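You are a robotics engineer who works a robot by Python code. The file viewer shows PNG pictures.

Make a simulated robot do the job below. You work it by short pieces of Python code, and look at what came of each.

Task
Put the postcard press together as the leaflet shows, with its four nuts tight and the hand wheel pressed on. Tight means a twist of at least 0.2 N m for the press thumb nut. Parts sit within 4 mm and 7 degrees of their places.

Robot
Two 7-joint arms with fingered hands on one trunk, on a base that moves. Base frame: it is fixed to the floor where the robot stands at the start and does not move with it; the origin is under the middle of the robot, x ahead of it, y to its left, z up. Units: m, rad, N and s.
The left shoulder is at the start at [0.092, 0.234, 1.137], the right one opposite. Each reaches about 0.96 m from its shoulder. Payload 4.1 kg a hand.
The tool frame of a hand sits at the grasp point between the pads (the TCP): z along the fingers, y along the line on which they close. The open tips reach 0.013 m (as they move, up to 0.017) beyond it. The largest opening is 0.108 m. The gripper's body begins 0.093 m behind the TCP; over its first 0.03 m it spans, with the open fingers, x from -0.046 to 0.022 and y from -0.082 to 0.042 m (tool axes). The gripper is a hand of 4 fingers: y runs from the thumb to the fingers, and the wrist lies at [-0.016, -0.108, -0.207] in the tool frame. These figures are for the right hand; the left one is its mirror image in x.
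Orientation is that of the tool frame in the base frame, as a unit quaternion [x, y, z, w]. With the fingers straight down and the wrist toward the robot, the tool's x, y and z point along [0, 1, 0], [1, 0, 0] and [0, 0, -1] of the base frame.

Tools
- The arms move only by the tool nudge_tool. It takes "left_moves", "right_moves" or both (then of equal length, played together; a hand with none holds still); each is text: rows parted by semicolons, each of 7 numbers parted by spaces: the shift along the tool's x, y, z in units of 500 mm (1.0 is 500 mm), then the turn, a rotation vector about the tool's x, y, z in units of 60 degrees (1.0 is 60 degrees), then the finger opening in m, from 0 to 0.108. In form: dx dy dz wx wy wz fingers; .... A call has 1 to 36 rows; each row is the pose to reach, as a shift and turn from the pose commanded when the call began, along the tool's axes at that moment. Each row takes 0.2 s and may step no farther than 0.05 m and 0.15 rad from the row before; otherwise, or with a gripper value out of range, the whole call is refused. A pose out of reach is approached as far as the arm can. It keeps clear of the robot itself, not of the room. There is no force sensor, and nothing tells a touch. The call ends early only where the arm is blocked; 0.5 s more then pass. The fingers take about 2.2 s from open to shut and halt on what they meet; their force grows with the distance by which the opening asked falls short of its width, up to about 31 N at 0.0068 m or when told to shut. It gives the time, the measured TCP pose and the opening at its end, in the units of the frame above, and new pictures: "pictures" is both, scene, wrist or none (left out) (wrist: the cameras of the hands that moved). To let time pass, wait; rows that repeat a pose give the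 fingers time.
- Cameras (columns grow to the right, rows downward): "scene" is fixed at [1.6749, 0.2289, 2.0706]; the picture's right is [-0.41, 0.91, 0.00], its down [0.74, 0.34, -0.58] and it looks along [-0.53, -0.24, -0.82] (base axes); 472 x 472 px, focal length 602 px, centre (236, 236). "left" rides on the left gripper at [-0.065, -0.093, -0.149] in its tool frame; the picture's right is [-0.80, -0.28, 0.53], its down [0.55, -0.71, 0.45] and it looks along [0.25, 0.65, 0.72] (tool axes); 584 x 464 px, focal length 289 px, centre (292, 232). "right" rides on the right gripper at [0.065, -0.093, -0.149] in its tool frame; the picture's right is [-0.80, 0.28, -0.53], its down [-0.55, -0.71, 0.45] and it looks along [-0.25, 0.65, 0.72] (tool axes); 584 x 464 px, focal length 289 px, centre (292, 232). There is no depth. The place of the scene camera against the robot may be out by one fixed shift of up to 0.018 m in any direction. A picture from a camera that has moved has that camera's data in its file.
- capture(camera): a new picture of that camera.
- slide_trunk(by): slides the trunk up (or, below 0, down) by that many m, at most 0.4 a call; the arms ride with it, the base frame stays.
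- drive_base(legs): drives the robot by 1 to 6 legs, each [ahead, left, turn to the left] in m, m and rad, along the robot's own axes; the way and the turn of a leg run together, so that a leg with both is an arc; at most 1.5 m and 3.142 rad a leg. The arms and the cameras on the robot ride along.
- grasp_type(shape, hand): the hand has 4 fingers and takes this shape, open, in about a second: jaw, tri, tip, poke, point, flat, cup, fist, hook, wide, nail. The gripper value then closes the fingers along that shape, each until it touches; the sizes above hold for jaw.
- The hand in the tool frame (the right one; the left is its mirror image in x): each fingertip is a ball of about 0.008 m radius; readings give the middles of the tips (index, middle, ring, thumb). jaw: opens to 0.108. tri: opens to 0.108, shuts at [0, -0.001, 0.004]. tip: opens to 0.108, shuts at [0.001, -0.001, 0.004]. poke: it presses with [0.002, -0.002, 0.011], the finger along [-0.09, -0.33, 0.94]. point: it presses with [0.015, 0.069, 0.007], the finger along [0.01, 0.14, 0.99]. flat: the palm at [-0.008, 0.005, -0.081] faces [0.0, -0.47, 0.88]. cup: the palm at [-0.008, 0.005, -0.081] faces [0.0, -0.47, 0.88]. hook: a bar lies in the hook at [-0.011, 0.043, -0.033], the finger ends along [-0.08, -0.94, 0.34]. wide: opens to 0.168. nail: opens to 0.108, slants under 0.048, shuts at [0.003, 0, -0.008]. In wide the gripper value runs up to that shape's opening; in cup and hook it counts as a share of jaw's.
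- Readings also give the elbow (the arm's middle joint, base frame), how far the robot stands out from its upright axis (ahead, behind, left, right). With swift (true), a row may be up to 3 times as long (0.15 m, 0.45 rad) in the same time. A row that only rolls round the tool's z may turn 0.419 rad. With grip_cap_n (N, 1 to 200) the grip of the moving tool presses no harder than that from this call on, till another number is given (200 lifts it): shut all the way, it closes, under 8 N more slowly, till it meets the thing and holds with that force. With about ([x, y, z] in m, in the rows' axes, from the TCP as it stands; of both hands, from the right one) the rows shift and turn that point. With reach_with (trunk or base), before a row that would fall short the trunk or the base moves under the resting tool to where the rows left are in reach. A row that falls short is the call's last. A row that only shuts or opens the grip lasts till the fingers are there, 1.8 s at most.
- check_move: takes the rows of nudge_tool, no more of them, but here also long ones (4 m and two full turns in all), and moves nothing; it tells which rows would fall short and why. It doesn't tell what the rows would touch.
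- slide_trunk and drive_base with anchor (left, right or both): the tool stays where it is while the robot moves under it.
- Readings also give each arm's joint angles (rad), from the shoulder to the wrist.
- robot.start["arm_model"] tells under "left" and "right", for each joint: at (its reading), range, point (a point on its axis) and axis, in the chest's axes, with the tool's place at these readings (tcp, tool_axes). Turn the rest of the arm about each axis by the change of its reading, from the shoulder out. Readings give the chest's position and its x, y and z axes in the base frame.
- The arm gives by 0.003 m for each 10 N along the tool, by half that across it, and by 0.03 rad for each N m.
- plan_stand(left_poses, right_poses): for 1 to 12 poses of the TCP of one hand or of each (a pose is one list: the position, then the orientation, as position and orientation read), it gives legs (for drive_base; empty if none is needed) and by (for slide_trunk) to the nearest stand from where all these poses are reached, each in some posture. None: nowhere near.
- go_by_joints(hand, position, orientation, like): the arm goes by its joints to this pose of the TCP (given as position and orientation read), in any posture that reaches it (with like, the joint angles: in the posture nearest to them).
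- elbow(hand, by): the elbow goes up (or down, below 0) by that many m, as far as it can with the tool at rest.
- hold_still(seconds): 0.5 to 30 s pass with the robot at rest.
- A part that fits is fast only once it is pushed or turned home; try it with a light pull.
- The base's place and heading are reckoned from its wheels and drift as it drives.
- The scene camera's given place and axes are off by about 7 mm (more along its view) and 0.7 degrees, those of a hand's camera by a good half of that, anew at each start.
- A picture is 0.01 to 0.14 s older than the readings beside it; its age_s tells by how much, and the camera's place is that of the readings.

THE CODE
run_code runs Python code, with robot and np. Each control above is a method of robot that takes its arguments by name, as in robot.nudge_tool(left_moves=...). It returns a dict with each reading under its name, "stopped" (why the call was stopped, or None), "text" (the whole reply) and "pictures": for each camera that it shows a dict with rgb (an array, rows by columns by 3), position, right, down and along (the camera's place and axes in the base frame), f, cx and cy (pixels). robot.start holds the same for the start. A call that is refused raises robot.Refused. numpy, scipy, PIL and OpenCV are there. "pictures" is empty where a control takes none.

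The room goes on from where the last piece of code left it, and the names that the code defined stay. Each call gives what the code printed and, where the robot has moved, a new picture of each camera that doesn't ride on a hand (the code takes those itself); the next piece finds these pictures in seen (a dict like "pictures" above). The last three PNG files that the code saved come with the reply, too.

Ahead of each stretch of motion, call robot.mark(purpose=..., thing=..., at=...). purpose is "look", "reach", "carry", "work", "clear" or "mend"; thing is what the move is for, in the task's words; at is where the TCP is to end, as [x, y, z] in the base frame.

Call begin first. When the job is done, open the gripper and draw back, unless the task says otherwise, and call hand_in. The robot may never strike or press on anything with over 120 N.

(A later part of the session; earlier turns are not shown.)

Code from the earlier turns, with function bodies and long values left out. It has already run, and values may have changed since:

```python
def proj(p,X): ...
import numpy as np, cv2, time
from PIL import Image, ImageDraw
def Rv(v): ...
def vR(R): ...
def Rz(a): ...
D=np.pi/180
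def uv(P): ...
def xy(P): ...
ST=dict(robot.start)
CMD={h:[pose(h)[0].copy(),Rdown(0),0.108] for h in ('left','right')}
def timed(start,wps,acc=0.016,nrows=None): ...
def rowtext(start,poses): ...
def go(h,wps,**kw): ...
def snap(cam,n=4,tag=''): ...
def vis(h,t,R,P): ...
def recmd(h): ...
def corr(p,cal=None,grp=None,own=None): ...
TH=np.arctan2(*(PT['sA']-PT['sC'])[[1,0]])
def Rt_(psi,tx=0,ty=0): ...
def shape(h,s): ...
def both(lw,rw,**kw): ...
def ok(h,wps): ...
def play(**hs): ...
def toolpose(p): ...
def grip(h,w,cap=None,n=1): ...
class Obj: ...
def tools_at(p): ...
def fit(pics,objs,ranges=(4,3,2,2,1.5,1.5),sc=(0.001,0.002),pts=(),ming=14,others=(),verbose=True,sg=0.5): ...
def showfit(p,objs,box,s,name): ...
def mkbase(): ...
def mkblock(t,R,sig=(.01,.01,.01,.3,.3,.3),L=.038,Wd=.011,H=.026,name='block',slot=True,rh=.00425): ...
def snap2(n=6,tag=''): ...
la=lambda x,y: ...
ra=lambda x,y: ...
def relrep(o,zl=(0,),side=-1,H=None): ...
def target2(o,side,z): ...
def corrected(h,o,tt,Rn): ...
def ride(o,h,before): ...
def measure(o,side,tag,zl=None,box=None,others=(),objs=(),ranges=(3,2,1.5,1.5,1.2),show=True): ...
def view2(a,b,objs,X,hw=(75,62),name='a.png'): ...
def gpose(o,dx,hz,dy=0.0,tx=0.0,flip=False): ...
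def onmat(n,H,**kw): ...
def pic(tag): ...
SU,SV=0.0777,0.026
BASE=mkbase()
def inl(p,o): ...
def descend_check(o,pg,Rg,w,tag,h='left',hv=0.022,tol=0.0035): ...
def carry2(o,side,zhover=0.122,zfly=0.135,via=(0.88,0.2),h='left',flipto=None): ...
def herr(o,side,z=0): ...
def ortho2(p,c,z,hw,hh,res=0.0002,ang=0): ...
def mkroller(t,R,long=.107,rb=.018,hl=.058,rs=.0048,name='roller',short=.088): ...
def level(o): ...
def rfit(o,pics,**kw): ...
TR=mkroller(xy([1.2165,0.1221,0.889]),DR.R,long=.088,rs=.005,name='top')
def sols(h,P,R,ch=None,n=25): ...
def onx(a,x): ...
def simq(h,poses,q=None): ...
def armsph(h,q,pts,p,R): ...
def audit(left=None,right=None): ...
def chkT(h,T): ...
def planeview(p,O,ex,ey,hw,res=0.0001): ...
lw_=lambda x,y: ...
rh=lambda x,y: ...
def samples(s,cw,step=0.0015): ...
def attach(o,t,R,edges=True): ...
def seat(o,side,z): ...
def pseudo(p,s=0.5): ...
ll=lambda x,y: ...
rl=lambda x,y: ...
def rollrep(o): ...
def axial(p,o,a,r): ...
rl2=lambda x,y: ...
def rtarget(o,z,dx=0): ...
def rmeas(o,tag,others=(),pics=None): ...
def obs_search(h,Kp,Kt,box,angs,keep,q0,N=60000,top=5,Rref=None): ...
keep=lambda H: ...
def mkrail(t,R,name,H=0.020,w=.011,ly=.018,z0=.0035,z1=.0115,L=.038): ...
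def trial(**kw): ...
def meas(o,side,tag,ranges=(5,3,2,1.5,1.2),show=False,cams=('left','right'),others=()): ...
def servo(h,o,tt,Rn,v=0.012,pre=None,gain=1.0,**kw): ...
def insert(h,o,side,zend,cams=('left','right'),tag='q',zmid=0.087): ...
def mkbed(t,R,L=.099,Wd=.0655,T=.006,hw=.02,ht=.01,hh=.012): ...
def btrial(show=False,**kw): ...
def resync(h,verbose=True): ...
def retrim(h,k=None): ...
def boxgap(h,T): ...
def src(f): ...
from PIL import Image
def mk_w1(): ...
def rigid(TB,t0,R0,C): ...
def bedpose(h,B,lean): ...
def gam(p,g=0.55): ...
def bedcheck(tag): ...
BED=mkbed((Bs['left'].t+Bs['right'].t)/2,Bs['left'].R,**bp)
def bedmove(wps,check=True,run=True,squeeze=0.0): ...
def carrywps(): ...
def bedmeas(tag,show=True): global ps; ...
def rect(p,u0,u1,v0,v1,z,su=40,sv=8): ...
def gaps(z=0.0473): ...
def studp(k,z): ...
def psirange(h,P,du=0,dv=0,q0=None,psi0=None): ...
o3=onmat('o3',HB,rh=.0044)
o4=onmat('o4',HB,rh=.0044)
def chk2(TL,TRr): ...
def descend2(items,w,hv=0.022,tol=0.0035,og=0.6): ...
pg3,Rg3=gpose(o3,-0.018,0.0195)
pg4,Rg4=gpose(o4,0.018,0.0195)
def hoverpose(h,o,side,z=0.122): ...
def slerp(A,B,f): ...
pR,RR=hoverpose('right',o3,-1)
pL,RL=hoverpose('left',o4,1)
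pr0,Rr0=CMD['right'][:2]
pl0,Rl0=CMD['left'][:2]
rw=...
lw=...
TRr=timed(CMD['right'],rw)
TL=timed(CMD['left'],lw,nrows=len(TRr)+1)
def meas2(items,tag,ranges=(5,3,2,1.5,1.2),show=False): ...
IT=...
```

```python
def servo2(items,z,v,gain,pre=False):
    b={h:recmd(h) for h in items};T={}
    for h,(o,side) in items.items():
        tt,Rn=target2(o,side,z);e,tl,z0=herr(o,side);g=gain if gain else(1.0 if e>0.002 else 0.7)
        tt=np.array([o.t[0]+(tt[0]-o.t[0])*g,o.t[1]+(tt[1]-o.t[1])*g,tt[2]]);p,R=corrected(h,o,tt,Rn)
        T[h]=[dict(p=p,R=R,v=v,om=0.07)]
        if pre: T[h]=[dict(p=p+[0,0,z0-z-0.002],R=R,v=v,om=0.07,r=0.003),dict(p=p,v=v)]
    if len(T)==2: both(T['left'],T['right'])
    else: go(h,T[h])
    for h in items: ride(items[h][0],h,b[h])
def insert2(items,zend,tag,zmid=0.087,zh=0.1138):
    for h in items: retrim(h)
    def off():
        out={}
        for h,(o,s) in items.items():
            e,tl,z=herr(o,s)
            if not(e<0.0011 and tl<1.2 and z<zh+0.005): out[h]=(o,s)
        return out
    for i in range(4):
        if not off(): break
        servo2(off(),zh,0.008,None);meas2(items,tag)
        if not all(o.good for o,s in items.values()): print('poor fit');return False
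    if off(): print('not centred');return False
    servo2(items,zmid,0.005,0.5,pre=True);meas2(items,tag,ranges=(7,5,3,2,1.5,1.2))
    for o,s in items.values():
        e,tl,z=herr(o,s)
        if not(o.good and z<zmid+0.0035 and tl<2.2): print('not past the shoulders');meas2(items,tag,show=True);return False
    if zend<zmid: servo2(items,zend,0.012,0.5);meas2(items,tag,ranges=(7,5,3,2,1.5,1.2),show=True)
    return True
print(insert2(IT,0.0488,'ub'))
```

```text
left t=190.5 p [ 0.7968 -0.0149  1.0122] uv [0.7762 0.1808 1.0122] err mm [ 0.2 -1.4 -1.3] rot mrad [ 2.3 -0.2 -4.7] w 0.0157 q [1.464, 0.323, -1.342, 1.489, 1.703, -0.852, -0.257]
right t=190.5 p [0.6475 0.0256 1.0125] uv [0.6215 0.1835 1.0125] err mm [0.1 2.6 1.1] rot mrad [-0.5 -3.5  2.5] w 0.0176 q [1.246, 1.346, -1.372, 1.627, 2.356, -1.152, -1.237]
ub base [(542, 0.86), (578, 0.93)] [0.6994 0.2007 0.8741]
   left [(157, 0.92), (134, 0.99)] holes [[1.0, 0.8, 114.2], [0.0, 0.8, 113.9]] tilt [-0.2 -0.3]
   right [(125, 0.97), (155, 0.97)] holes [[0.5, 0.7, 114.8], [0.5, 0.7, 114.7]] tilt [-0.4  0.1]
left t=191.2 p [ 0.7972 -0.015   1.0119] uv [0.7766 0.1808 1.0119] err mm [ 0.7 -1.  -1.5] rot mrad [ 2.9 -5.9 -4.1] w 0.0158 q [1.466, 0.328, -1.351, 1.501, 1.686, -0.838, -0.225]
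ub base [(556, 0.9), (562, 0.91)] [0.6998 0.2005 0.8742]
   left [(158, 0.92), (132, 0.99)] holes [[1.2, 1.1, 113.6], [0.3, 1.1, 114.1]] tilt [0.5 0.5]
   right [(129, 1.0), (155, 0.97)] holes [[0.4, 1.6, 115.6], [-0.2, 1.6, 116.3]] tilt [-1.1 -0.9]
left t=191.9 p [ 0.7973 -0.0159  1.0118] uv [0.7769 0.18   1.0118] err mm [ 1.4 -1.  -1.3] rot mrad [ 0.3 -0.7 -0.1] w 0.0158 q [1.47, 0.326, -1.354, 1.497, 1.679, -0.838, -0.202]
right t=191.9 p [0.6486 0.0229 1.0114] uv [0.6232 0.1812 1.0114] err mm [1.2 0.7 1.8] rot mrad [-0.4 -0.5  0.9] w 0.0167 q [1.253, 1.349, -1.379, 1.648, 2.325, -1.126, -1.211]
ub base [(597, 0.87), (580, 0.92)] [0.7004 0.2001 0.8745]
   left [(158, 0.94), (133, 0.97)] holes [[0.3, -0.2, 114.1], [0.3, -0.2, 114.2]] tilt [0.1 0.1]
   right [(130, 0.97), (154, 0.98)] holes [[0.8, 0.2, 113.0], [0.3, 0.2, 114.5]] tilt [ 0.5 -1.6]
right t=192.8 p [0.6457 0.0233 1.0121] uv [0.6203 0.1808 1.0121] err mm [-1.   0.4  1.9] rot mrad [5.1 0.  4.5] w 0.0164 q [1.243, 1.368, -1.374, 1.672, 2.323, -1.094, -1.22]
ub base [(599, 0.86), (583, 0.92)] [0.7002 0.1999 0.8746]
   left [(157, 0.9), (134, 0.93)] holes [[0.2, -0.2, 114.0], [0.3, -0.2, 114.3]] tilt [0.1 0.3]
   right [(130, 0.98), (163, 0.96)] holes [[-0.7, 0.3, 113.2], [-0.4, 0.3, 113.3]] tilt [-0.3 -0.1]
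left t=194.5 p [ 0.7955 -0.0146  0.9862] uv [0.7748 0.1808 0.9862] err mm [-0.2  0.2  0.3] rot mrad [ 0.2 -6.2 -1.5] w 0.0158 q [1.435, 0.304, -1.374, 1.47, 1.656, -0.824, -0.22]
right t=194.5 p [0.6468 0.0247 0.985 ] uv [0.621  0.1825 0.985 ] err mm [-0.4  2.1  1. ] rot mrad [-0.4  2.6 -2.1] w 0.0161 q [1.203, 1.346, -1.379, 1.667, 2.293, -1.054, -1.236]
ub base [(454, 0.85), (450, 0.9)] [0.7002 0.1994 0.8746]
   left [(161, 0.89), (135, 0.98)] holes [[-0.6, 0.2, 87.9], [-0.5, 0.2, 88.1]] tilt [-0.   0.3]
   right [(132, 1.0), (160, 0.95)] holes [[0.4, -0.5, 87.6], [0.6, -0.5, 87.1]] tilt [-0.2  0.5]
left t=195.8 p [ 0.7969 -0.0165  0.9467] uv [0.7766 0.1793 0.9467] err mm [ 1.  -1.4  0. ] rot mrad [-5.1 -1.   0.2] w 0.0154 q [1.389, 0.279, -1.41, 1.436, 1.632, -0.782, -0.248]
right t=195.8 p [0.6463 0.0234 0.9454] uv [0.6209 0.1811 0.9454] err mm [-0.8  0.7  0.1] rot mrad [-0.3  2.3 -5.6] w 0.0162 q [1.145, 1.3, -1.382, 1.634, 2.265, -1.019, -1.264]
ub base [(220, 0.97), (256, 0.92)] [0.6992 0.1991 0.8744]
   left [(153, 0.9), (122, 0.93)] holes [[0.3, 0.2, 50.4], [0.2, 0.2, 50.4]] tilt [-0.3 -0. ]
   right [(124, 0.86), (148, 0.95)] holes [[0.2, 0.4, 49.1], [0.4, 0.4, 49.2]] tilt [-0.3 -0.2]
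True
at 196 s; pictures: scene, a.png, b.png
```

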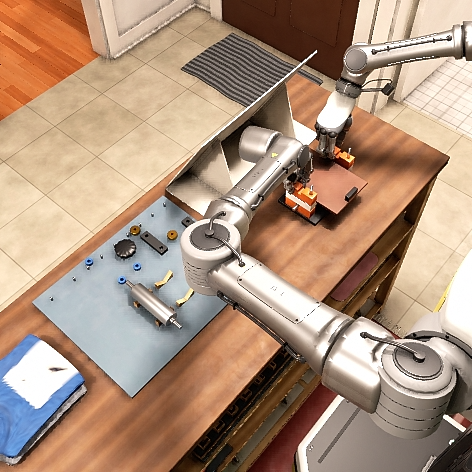

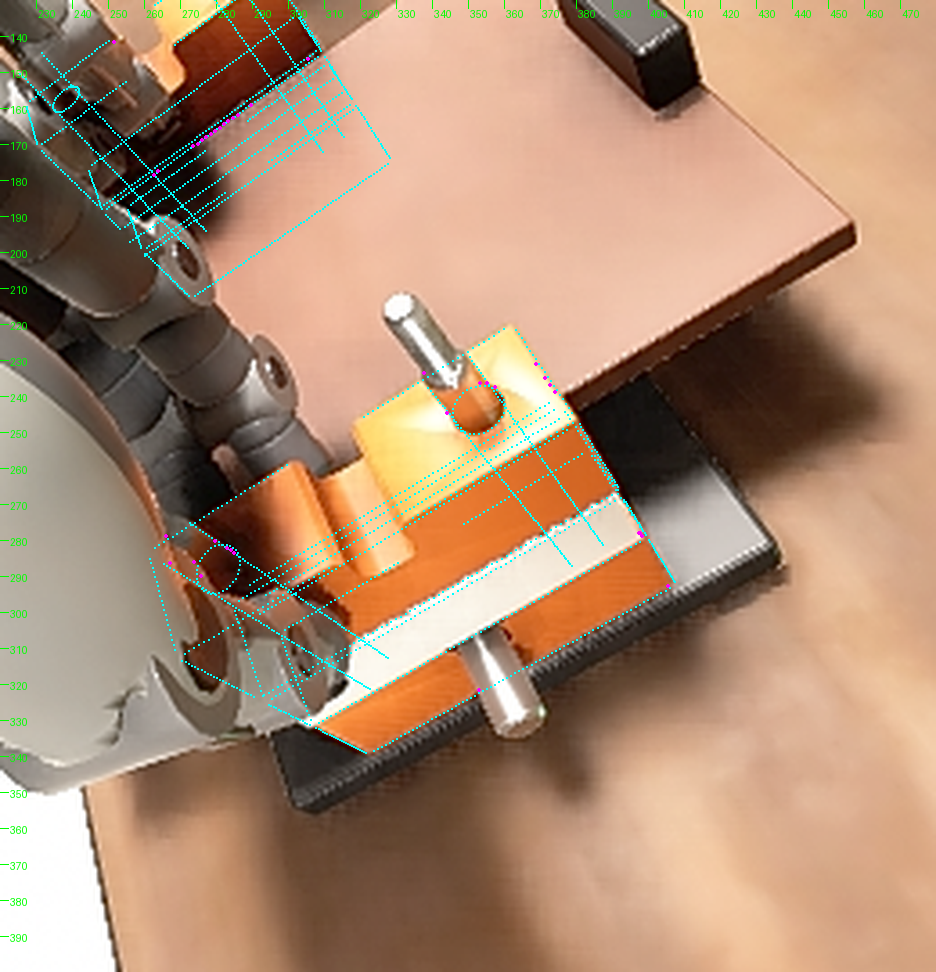

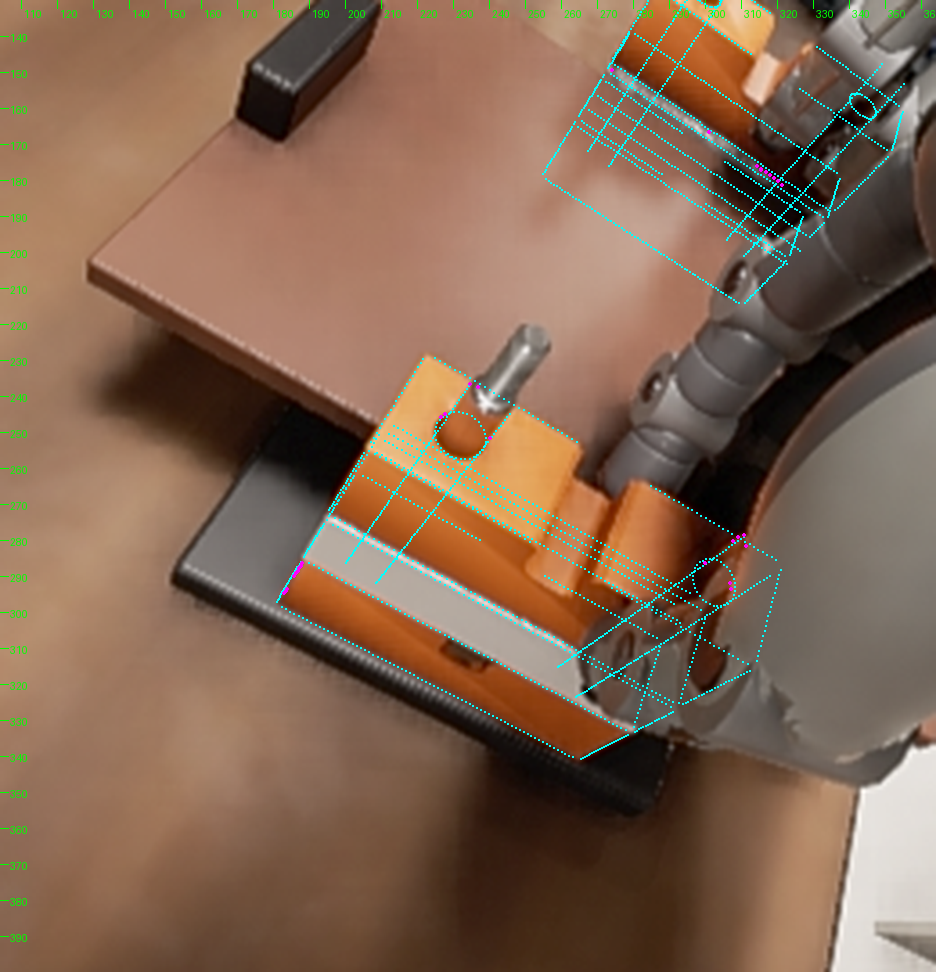

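```python
Kp=np.array([studp(k,z) for k in 'ABCD' for z in(0.075,0.125)]);Kt=np.array([studp(k,0.11) for k in 'CD'])
q0=np.array(ST['right_joint angles'])
keep=lambda H:(H[:,0].max()<0.555) and H[:,2].min()>0.90 and H[:,1].min()>0.085
res=obs_search('right',Kp,Kt,[(0.38,0.52),(0.2,0.36),(1.02,1.16)],[(-45,10),(-20,15),(-15,15)],keep,q0,N=40000,top=8)
print(uv(TR.t),TR.cyls)
```

```text
-1.31 cam [0.382 0.251 1.075] tcp [0.471 0.185 0.923] [-0.  2. -0.] [ 0.84  1.31 -1.01  1.31  2.17 -1.29 -1.56] [0.4  0.49 1.24]
-1.29 cam [0.405 0.313 1.072] tcp [0.472 0.196 0.942] [-45. -15.  11.] [ 0.32  1.37 -0.44  1.48  2.25 -0.96 -0.99] [0.37 0.59 1.2 ]
-1.26 cam [0.393 0.305 1.083] tcp [0.459 0.184 0.956] [-45. -15.  10.] [ 0.35  1.36 -0.41  1.42  2.25 -1.   -1.01] [0.37 0.59 1.2 ]
-1.25 cam [0.404 0.303 1.085] tcp [0.473 0.175 0.967] [-36. -16.   1.] [ 0.37  1.39 -0.45  1.5   2.24 -0.95 -1.13] [0.37 0.58 1.22]
-1.21 cam [0.381 0.292 1.079] tcp [0.464 0.173 0.961] [-39. -19.   9.] [ 0.39  1.27 -0.35  1.32  2.25 -1.15 -1.11] [0.38 0.57 1.18]
-1.2 cam [0.382 0.268 1.093] tcp [0.463 0.197 0.94 ] [-6.  2.  1.] [ 0.82  1.38 -1.    1.38  2.19 -1.25 -1.46] [0.39 0.51 1.26]
-1.2 cam [0.381 0.244 1.089] tcp [0.475 0.181 0.94 ] [-3. -2.  2.] [ 0.84  1.29 -0.95  1.25  2.21 -1.37 -1.52] [0.4  0.49 1.24]
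-1.19 cam [0.389 0.32  1.063] tcp [0.468 0.199 0.944] [-31. -16.   1.] [ 0.31  1.35 -0.4   1.47  2.25 -1.04 -1.24] [0.37 0.59 1.2 ]
[1.2165 0.1221 0.889 ] [((-0.058, 0, 0), (0.058, 0, 0), 0.018), ((0.067, 0, 0), (0.087, 0, 0), 0.005), ((-0.087, 0, 0), (-0.067, 0, 0), 0.005)]
at 196 s; pictures: none, as the robot has not moved
```

```python
PARKR=(xy([0.495,0.175,0.955]),Rt_(-5));print(vis('right',*PARKR,Kp))
pl0=CMD['left'][0];pr0=CMD['right'][0]
def rollpose(o,psi_want):
    a=(np.arctan2(o.R[1,0],o.R[0,0])-TH)/D-90
    a=a+180*round((psi_want-a)/180);R=Rt_(a);return o.t+[0,0,-0.002]-R@[0.0005,0,0.0038],R
pgr,Rgr=rollpose(TR,-180);print(uv(pgr),(np.arctan2(Rgr[1,1],Rgr[0,1])-TH)/D)
robot.mark(purpose='clear',thing='upper orange blocks',at=(pr0+[0,0,0.06]).tolist())
play(left=[(pl0,CMD['left'][1],0.040)],right=[(pr0,CMD['right'][1],0.040)])
meas2(IT,'ubr')
lw=[dict(p=pl0+[0,0,0.072],w=0.05,v=0.025,r=0.015),dict(p=xy([0.95,0.17,1.02]),R=Rgr,w=0.056,r=0.06),dict(p=pgr+xy([0,0,0.065]),R=Rgr)]
rw=[dict(p=pr0+[0,0,0.072],v=0.025,r=0.015),dict(p=xy([0.53,0.178,1.015]),R=PARKR[1],r=0.03),dict(p=PARKR[0],R=PARKR[1],v=0.025)]
TL=timed(CMD['left'],lw);TRr=timed(CMD['right'],rw);audit(TL,TRr)
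if chk2(TL,TRr):
    robot.mark(purpose='reach',thing='top roller',at=pgr.tolist())
    play(left=TL,right=TRr);resync('left');resync('right')
    seat(o4,1,0.0473);seat(o3,-1,0.0473)
    p=snap('left',4,'ltr');TR.sig=np.array([.003,.003,.001,1e-4,1e-4,.03]);fit([p],[TR],sc=(1e-5,1e-5));showfit(p,[TR],(200,150,520,464),3,'a.png')
    pr=snap('right',4,'Rpark');fit([pr],[BASE],sc=(1e-5,1e-5));showfit(pr,[BASE],(120,90,380,330),4,'b.png')
```

```text
[ True  True  True  True  True  True  True  True]
[1.2165 0.1226 0.8908] 178.90709714208026
left t=197.3 p [ 0.7971 -0.016   0.9464] uv [0.7767 0.1798 0.9464] err mm [ 1.2 -0.9 -0.3] rot mrad [-2.7 -4.1  0.2] w 0.0382 q [1.389, 0.278, -1.41, 1.435, 1.632, -0.784, -0.248]
right t=197.3 p [0.648  0.0245 0.9456] uv [0.6222 0.1826 0.9456] err mm [0.9 1.8 0.3] rot mrad [-0.3  2.3 -5.6] w 0.0393 q [1.143, 1.302, -1.384, 1.635, 2.265, -1.019, -1.264]
ubr base [(220, 0.97), (220, 0.94)] [0.6994 0.1994 0.8742]
   left [(171, 0.92), (113, 0.99)] holes [[0.1, 0.1, 49.0], [0.1, 0.1, 49.2]] tilt [0.  0.1]
   right [(117, 0.93), (163, 0.94)] holes [[-0.1, 0.3, 49.6], [0.3, 0.3, 49.4]] tilt [-0.2  0.3]
left ik err 0.0000 margin 0.68 end q [ 1.05  1.03 -1.07  1.57  1.95 -1.11 -1.01] leaflet gap 0.064
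right ik err 0.0001 margin 0.61 end q [ 0.74  1.3  -0.78  1.39  2.09 -1.33 -1.37] leaflet gap 0.067
arm gap 0.024
16 rows every row is in reach

left t=201.6 p [ 1.2089 -0.1807  0.9561] uv [1.2163 0.1211 0.9561] err mm [-0.6 -1.4  0.3] rot mrad [ 0.8 -4.4  2.9] w 0.0544 q [1.14, 1.059, -1.211, 1.587, 2.035, -1.038, -1.031]
right t=201.6 p [0.523  0.0486 0.9565] uv [0.4951 0.1753 0.9565] err mm [0.2 0.2 1.5] rot mrad [1.6 1.2 1.1] w 0.0395 q [1.119, 1.395, -1.384, 1.386, 2.396, -1.143, -1.529]
left cam-derived minus cmd mm [ 0.1 -0.6  0.6] mrad [-0.8 -2.6  4.9]
right cam-derived minus cmd mm [ 1.2 -0.3 -0.3] mrad [0.7 0.3 0.2]
   ltr top 195 med|r| 0.10 in 0.91;
   top t [1.2183 0.1213 0.8899] moved [ 1.8 -0.8  0.9  0.  -0.   0.8] sd [0.2 0.1 0.4 0.1 0.1 1.1]
   own ltr [-0.  0. -0. -0. -0. -0.]
   Rpark base 613 med|r| 0.40 in 0.74;
   base t [0.698  0.2002 0.8753] moved [-1.4  0.7  1.2  0.  -0.   0.2] sd [0.2 0.1 0.1 0.  0.  0.7]
   own Rpark [ 0. -0. -0.  0.  0. -0.]
at 202 s; pictures: scene, a.png, b.png
```

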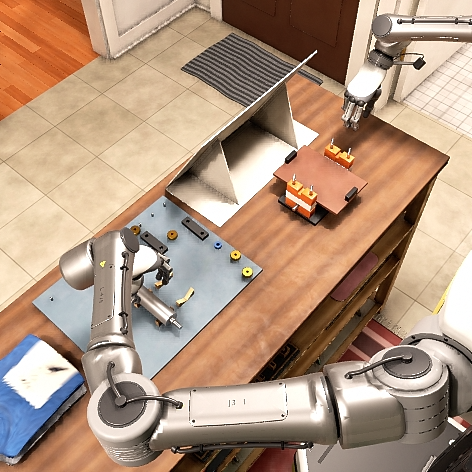

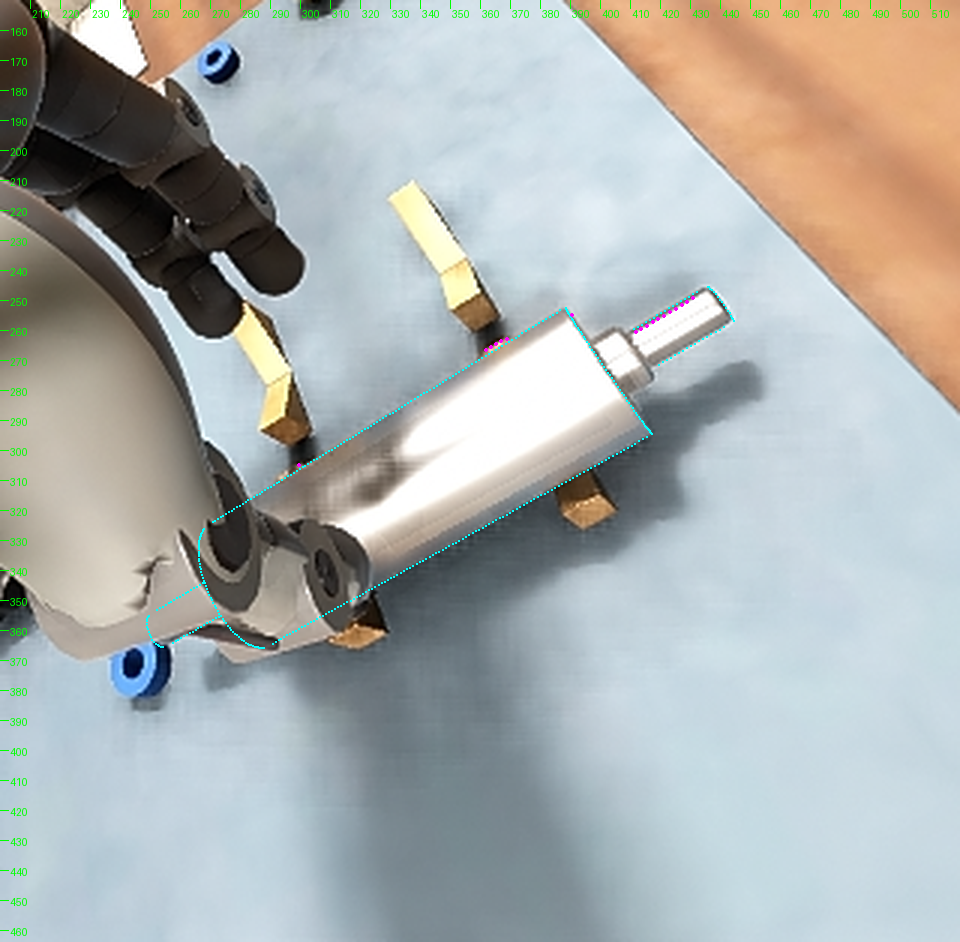

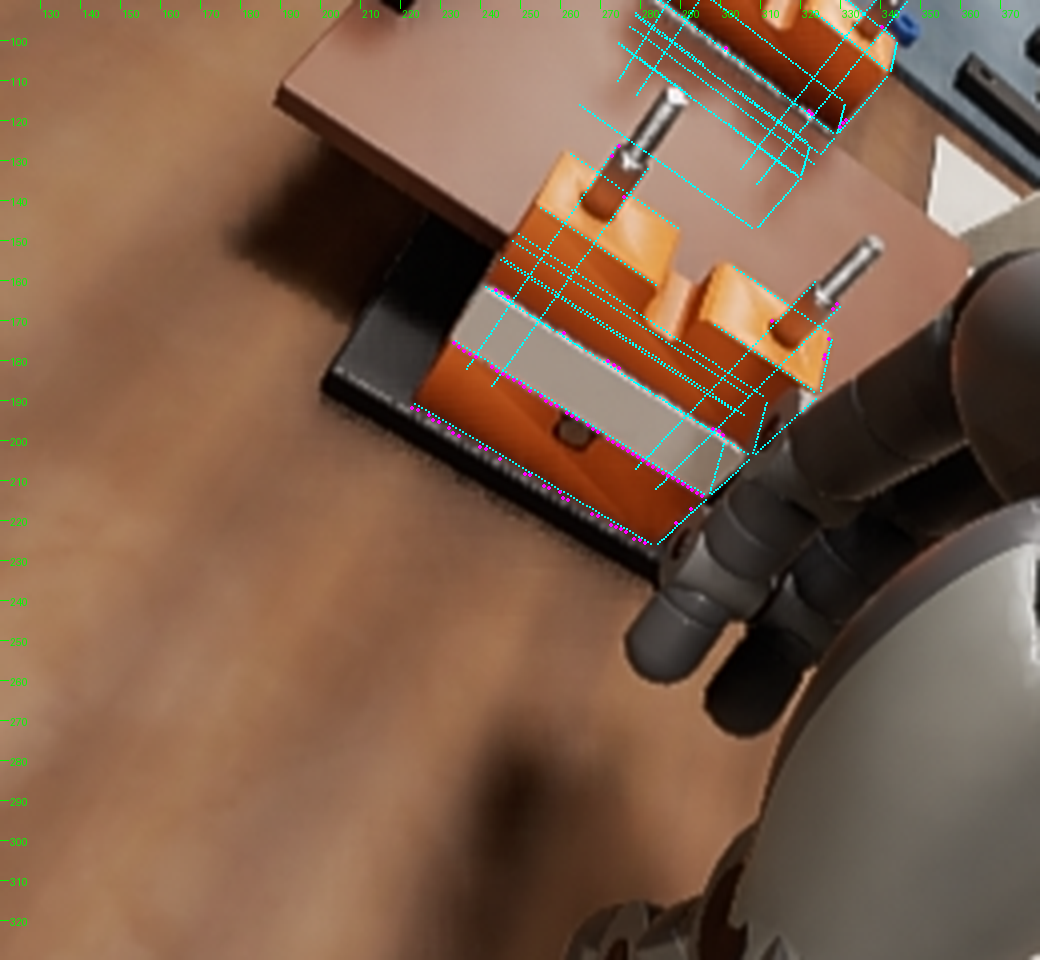

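```python
pr=snap('right',12,'Rpark2');pr['own']=np.zeros(6)
def face(p,u,v0,v1,z0,z1,s=12):
    c=corr(p);Z,V=np.meshgrid(np.arange(z1,z0,-0.001/s),np.arange(v1,v0,-0.001/s),indexing='ij')
    q=proj(c,BASE.W(np.stack([np.full(Z.size,u),V.ravel(),Z.ravel()],1))).reshape(*Z.shape,2).astype(np.float32)-0.5
    im=Image.fromarray(cv2.remap(p['rgb'],q[...,0],q[...,1],cv2.INTER_CUBIC));d=ImageDraw.Draw(im)
    for k in range(int(np.ceil(z0*500))*2,int(z1*1000)+1,2):
        y=(z1*1000-k)*s;d.line([(0,y),(10,y)],fill=(0,255,0));d.text((12,y-5),str(k),fill=(0,255,0))
        for v in range(-40,41,10): d.point([((v1*1000-v)*s+j,y) for j in(-1,0,1)],fill=(0,255,255))
    for v in range(-40,41,10): d.text(((v1*1000-v)*s,2),str(v),fill=(0,255,0))
    return im
face(pr,-SU-0.011,-.045,.045,-0.008,0.082).save('a.png')
```

```text
at 202 s; pictures: a.png
```

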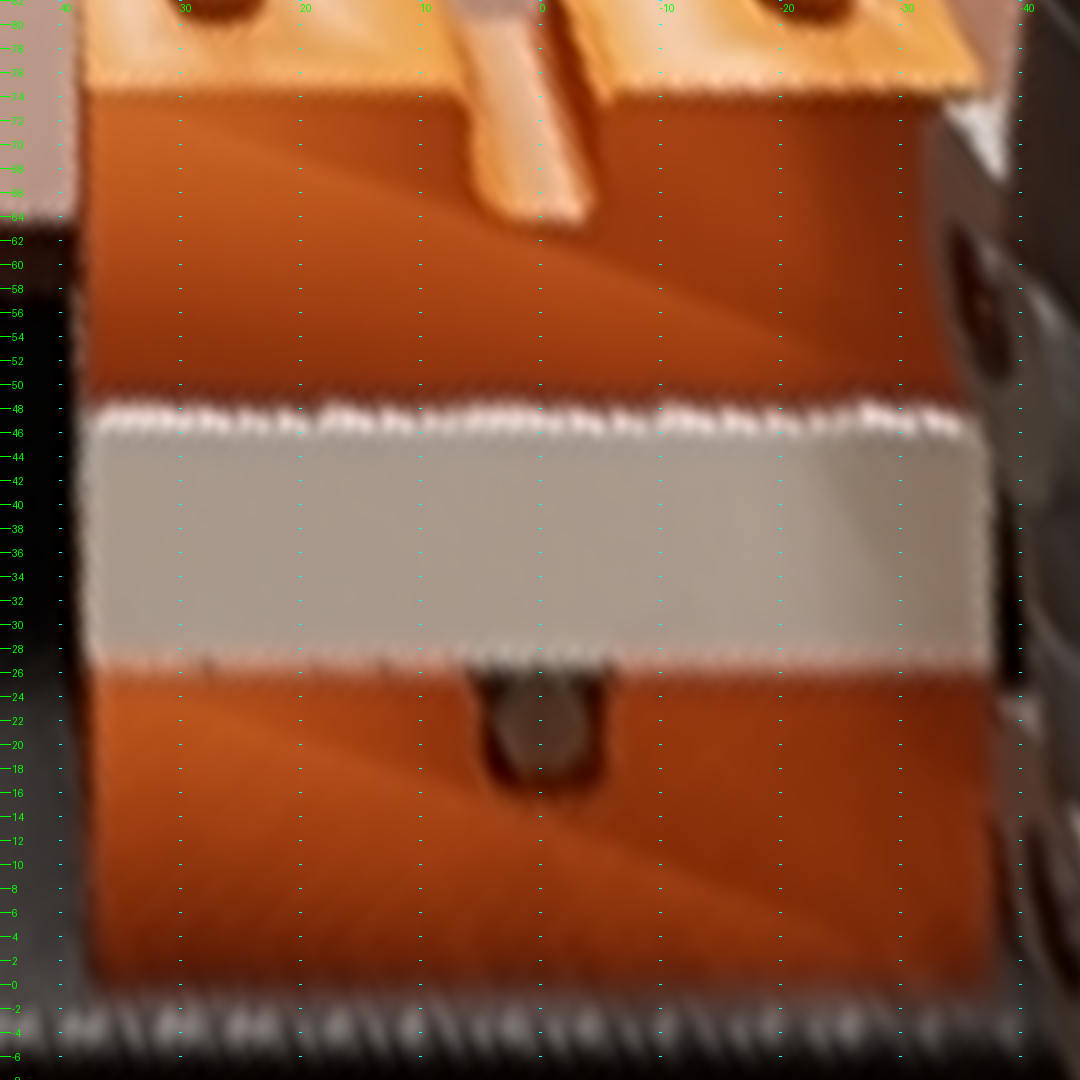

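```python
for k in BASE.kids:
    if k[0] is o3 or k[0] is o4: k[1][2]=0.0488
BASE.t[2]=0.8742
pgr,Rgr=rollpose(TR,-180);pgr[2]=0.8908+0.0004
retrim('left');t,R=recmd('left');off=(CMD['left'][0]-t)*0.6
go('left',[dict(p=pgr+off+[0,0,0.03],R=Rgr,w=0.052,v=0.018,r=0.012),dict(p=pgr+off,w=0.05,v=0.012)]);resync('left')
p=snap('left',3,'ltr2');t0=TR.t.copy();fit([p],[TR],sc=(1e-5,1e-5));t,R=toolpose(p);it=(TR.t-t)@R*1000;print('in tool',it.round(1))
if np.linalg.norm(TR.t-t0)<0.003 and abs(it[1])<2.5 and -1<it[2]<4.5:
    grip('left',0.0,200)
    p=snap('left',3,'ltr3');fit([p],[TR],sc=(1e-5,1e-5));t,R=toolpose(p);print('in tool',((TR.t-t)@R*1000).round(1))
showfit(p,[TR],(200,150,480,400),3.5,'a.png')
```

```text
left t=203.3 p [ 1.2112 -0.1822  0.8916] uv [1.2189 0.1202 0.8916] err mm [ 0.2 -2.   0.7] rot mrad [ 0.8 -4.4  2. ] w 0.0503 q [1.052, 0.984, -1.225, 1.496, 1.993, -0.99, -1.115]
left cam-derived minus cmd mm [ 0.9 -1.8  0.3] mrad [-0.8 -1.9  3.9]
   ltr2 top 171 med|r| 0.18 in 0.80;
   top t [1.2188 0.1202 0.8894] moved [ 0.5 -1.  -0.6  0.  -0.  -0.4] sd [0.2 0.1 0.2 0.1 0.1 1.3]
   own ltr2 [-0.  0.  0. -0.  0. -0.]
in tool [0.  0.4 1.8]
left t=205.1 p [ 1.2095 -0.1832  0.8905] uv [1.2175 0.1188 0.8905] err mm [-1.5 -3.  -0.4] rot mrad [ 0.8 -4.4  2. ] w 0.0253 q [1.051, 0.983, -1.225, 1.496, 1.993, -0.988, -1.115]
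tips [[-0.0089, 0.0223, 0.0035], [0.0098, 0.0218, 0.0042], [0.0276, -0.007, -0.0681], [0.001, -0.0229, 0.0024]]
   ltr3 top 156 med|r| 0.19 in 0.78;
   top t [1.2167 0.1222 0.8898] moved [-2.1  1.9  0.4  0.  -0.   1.9] sd [0.2 0.1 0.2 0.1 0.1 1.5]
   own ltr3 [ 0. -0. -0. -0. -0.  0.]
in tool [ 0.  -0.1  0.6]
at 205 s; pictures: scene, a.png
```

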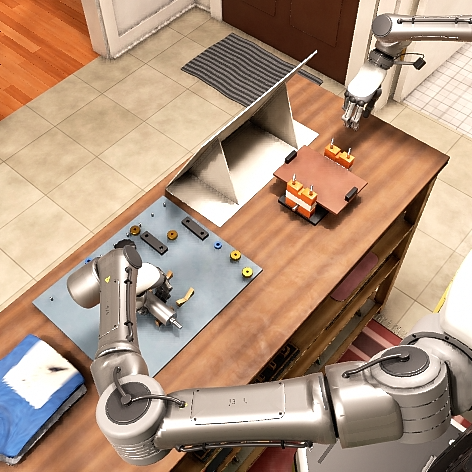

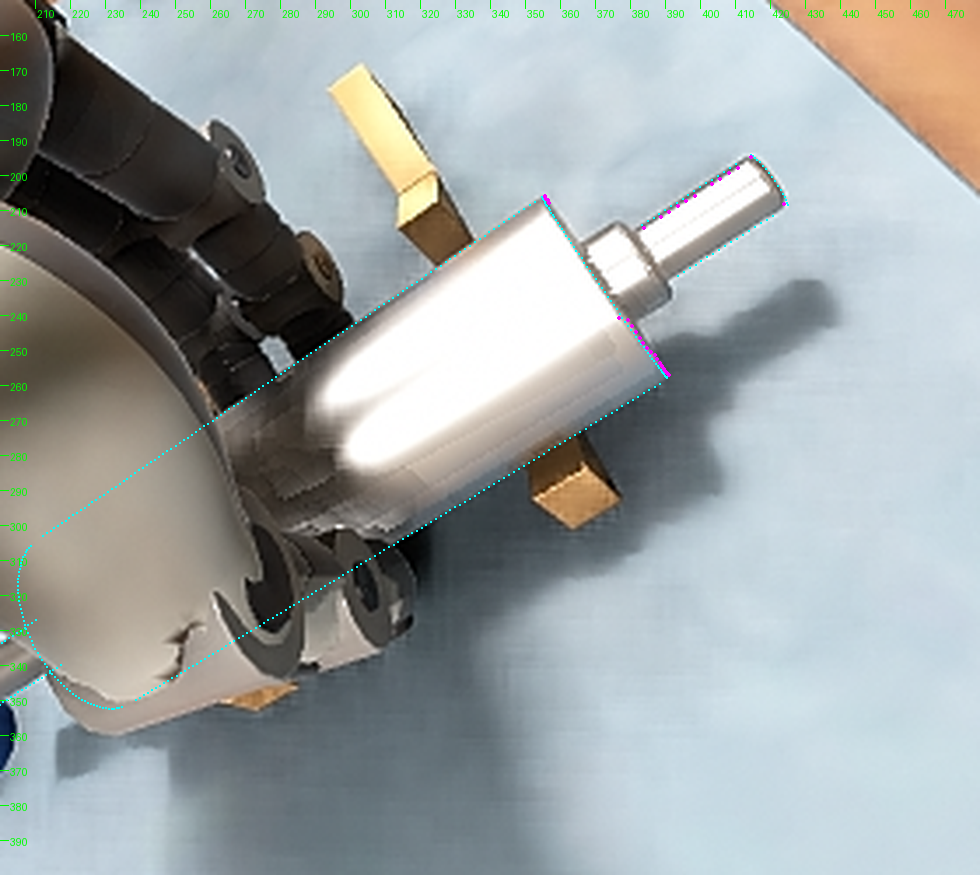

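```python
level(TR)
for Rn in(BASE.R,BASE.R@Rz(np.pi)):
    p,R=corrected('left',TR,BASE.W([0,0,0.093]),Rn)
    if np.sin(np.arctan2(R[1,1],R[0,1])-TH)<0: break
print(uv(p),(np.arctan2(R[1,1],R[0,1])-TH)/D,uv(R[:,2]))
pl0,Rl0=CMD['left'][:2]
lw=[dict(p=pl0+[0,0,0.07],v=0.02,r=0.03),dict(p=xy([0.98,0.19,1.025]),R=slerp(Rl0,R,0.65),r=0.06,v=0.04),dict(p=[p[0],p[1],1.025],R=R,r=0.025,v=0.04),dict(p=p,v=0.015)]
TL=timed(CMD['left'],lw);audit(TL,None);print(boxgap('left',TL))
if ok('left',lw):
    robot.mark(purpose='carry',thing='top roller',at=(p-[0,0,0.022]).tolist())
    b=recmd('left');play(left=TL);ride(TR,'left',b);resync('left');print(ST['left_fingertips'])
    a,b=rmeas(TR,'tr1');showfit(a,[BASE,TR],(220,130,480,400),3.6,'a.png');showfit(b,[BASE,TR],(190,30,400,240),4.5,'b.png')
```

```text
[0.6981 0.2017 0.9683] -90.34661232856459 [ 0.0001  0.     -1.    ]
left ik err 0.0002 margin 0.33 end q [ 1.6  -0.07 -1.64  1.4   0.92 -1.39  1.95] leaflet gap 0.097
right ik err 0.0000 margin 0.51 end q [ 0.7   1.27 -0.7   1.4   2.04 -1.36 -1.35] leaflet gap 0.099
arm gap 0.109
0.09632242246987674
22 rows; every row is in reach
left fingertips at the last pose, as now bent (base frame): [[0.711, 0.005, 0.964], [0.729, 0.0, 0.964], [0.753, 0.024, 1.036], [0.732, 0.046, 0.965]]
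left t=210.8 p [0.7243 0.0216 0.9669] uv [0.6969 0.1984 0.9669] err mm [-1.9 -2.9 -1.4] rot mrad [ 1.5 -4.2 -3. ] w 0.0253 q [1.548, -0.068, -1.588, 1.408, 0.864, -1.443, 1.909]
left cam-derived minus cmd mm [-1.3 -2.1 -0. ] mrad [-0.1 -1.7 -1.1]
[[-0.0098, 0.021, 0.0038], [0.0098, 0.0218, 0.0042], [0.0272, -0.0051, -0.0713], [0.001, -0.0229, 0.0024]]
[(351, np.float64(0.79)), (147, np.float64(0.92)), (413, np.float64(0.85)), (290, np.float64(0.82))] [0.6996 0.1998 0.8742] [ 0.1 -0.1  1.7 -0.3 -0.1  0.6]
roller: axial -3.1 side (-u,+u) -1.3 1.9 height 94.4 90.6
at 211 s; pictures: scene, a.png, b.png
```

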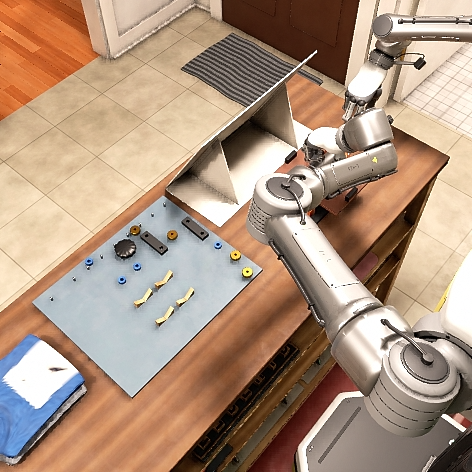

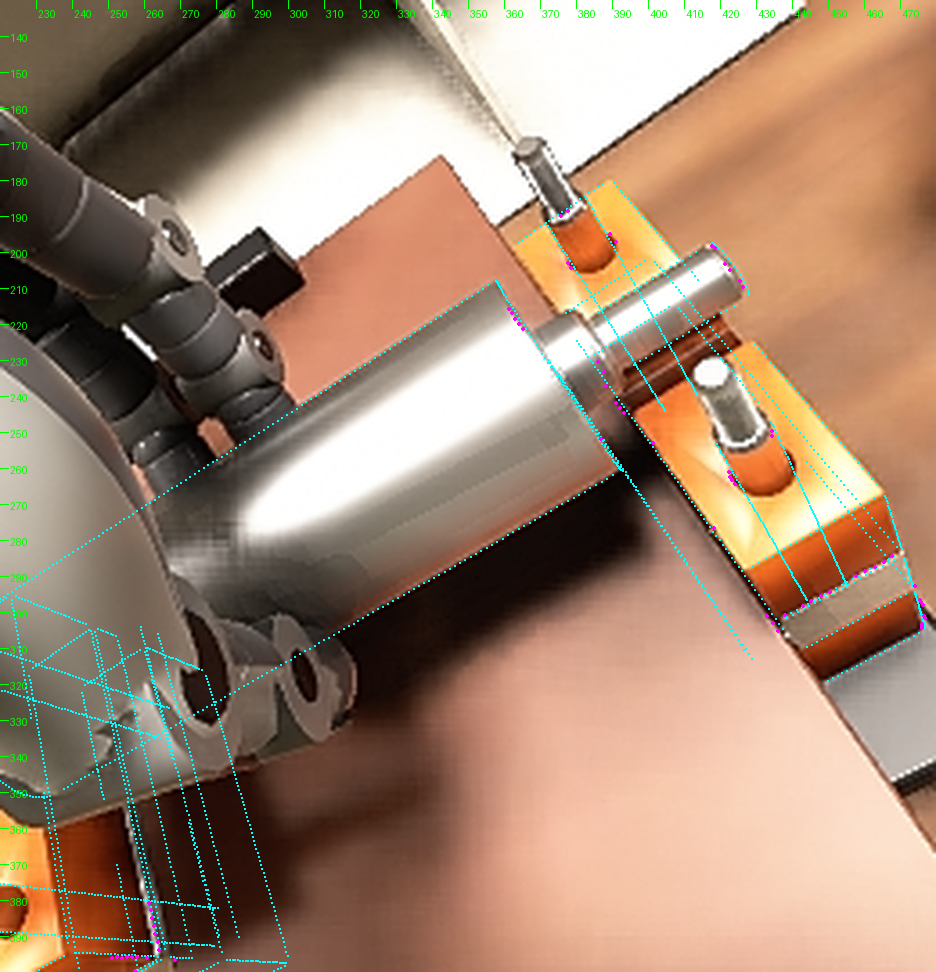

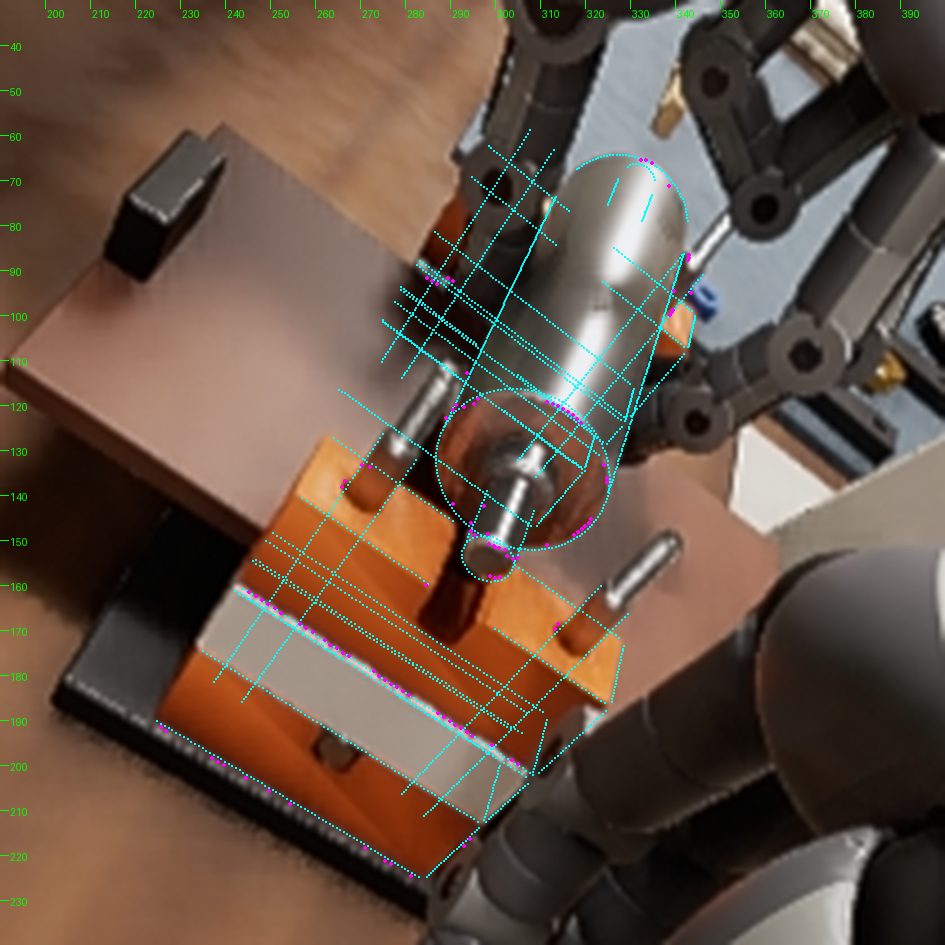

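```python
def rerr(o):
    q=(o.W([[-SU,0,0],[SU,0,0]])-BASE.t)@BASE.R;return abs(q[:,0].mean()),np.abs(q[:,1]).max(),q[:,2].mean(),abs(q[0,2]-q[1,2])
servo('left',TR,*rtarget(TR,0.0865),v=0.006,gain=0.9);a,b=rmeas(TR,'tr2')
for i in range(2):
    ax,sd,z,dz=rerr(TR)
    if ax<0.0008 and sd<0.0013: break
    servo('left',TR,*rtarget(TR,0.0850),v=0.006,gain=0.7);a,b=rmeas(TR,'tr2')
ax,sd,z,dz=rerr(TR)
if ax<0.0008 and sd<0.0013:
    servo('left',TR,*rtarget(TR,0.0708),v=0.004,gain=0.5,pre=np.array([0,0,z-0.0708-0.002]));a,b=rmeas(TR,'tr3')
showfit(a,[BASE,TR],(300,150,480,330),5,'a.png');showfit(b,[BASE,TR],(190,30,400,240),4.5,'b.png')
```

```text
left t=211.7 p [0.7264 0.0219 0.9629] uv [0.6989 0.1993 0.9629] err mm [-2.4 -1.7  0.6] rot mrad [ 0.4 -2.3 -1.8] w 0.0255 q [1.581, -0.054, -1.642, 1.433, 0.892, -1.393, 1.991]
[(340, np.float64(0.74)), (152, np.float64(0.84)), (423, np.float64(0.84)), (279, np.float64(0.82))] [0.7    0.2002 0.8742] [ 0.3  0.3  1.4  0.1 -1.4  0.5]
roller: axial -0.4 side (-u,+u) 2.1 -1.6 height 88.0 87.7
left t=212.4 p [0.7291 0.0214 0.9599] uv [0.7016 0.1994 0.9599] err mm [ 0.  -1.9  0.5] rot mrad [-2.  -1.9  5.6] w 0.0255 q [1.576, -0.047, -1.649, 1.44, 0.881, -1.381, 1.981]
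[(347, np.float64(0.83)), (155, np.float64(0.81)), (425, np.float64(0.88)), (273, np.float64(0.86))] [0.6995 0.1998 0.8742] [ 0.2  0.   1.3 -0.8 -0.6  0.6]
roller: axial 0.5 side (-u,+u) -1.2 1.4 height 84.6 85.9
left t=213.1 p [0.7289 0.0205 0.9598] uv [0.7016 0.1985 0.9598] err mm [ 0.2 -2.8  0.7] rot mrad [ 3.2 -2.3 -2.7] w 0.0255 q [1.578, -0.054, -1.646, 1.429, 0.894, -1.388, 1.977]
[(345, np.float64(0.81)), (152, np.float64(0.84)), (431, np.float64(0.86)), (271, np.float64(0.84))] [0.7    0.2003 0.8741] [ 0.6  0.4  1.2 -0.6 -0.9  0.8]
roller: axial 0.7 side (-u,+u) -0.7 0.3 height 84.5 84.8
left t=214.4 p [0.7282 0.0218 0.9455] uv [0.7007 0.1996 0.9455] err mm [-0.2 -1.7  0.2] rot mrad [-0.2 -0.1  1.1] w 0.0254 q [1.559, -0.072, -1.662, 1.407, 0.878, -1.384, 1.99]
[(294, np.float64(0.81)), (139, np.float64(0.94)), (450, np.float64(0.86)), (204, np.float64(0.8))] [0.6991 0.2005 0.874 ] [ 0.5  0.5  1.3 -0.1  0.6 -0.1]
roller: axial -0.6 side (-u,+u) -0.1 0.5 height 70.0 73.8
at 214 s; pictures: scene, a.png, b.png
```

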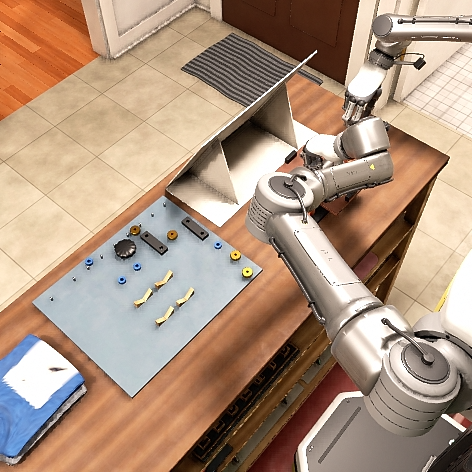

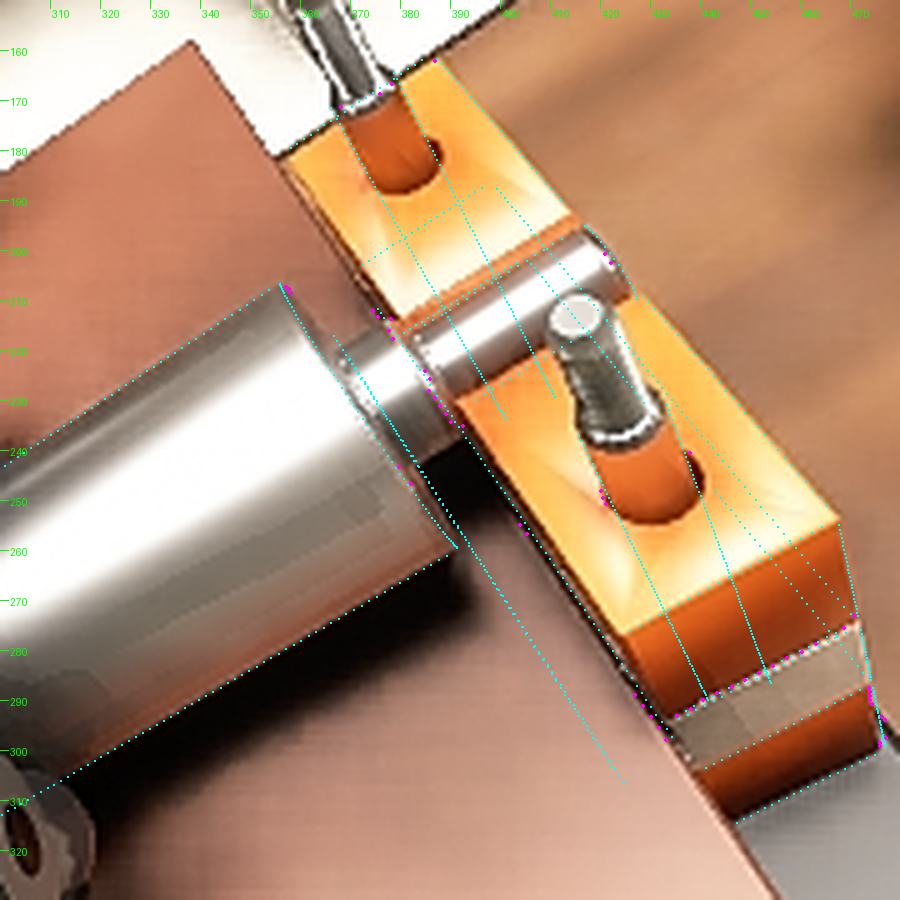

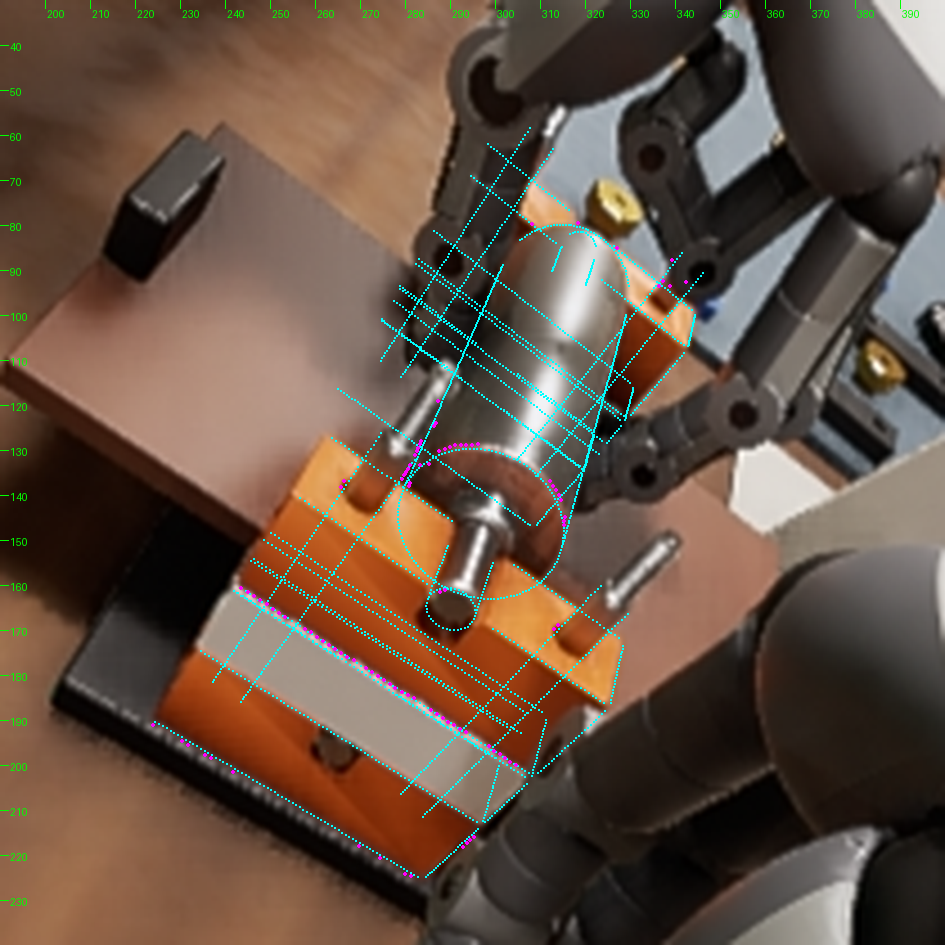

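```python
robot.mark(purpose='clear',thing='top roller',at=(CMD['left'][0]+[0,0,0.06]).tolist())
grip('left',0.048)
a,b=rmeas(TR,'tr4')
showfit(a,[BASE,TR],(200,150,480,400),3.6,'a.png');face(b,-SU-0.011,-.045,.045,-0.008,0.092,10).save('b.png')
k1=onmat('k1',0.011,slot=False,rh=.0044);k2=onmat('k2',0.011,slot=False,rh=.0044)
for k in(k1,k2): print(uv(k.t),(np.arctan2(k.R[1,0],k.R[0,0])-TH)/D)
```

```text
left t=215.7 p [0.7275 0.0236 0.9466] uv [0.6995 0.2012 0.9466] err mm [-0.9  0.1  1.3] rot mrad [ 1.8 -0.3  1. ] w 0.0486 q [1.557, -0.073, -1.663, 1.403, 0.876, -1.382, 1.988]
tips [[-0.0087, 0.0324, 0.0052], [0.0098, 0.0317, 0.0031], [0.0265, -0.008, -0.0609], [0.003, -0.0323, 0.0025]]
[(289, np.float64(0.88)), (137, np.float64(0.81)), (501, np.float64(0.85)), (223, np.float64(0.87))] [0.6998 0.1998 0.874 ] [ 0.6  0.   1.5 -1.1  0.7 -0.3]
roller: axial -1.1 side (-u,+u) -0.0 0.4 height 69.9 69.6
[0.9964 0.0411 0.8685] -93.79913435166435
[ 1.0926 -0.0049  0.8684] -91.68299665856227
at 216 s; pictures: scene, a.png, b.png
```

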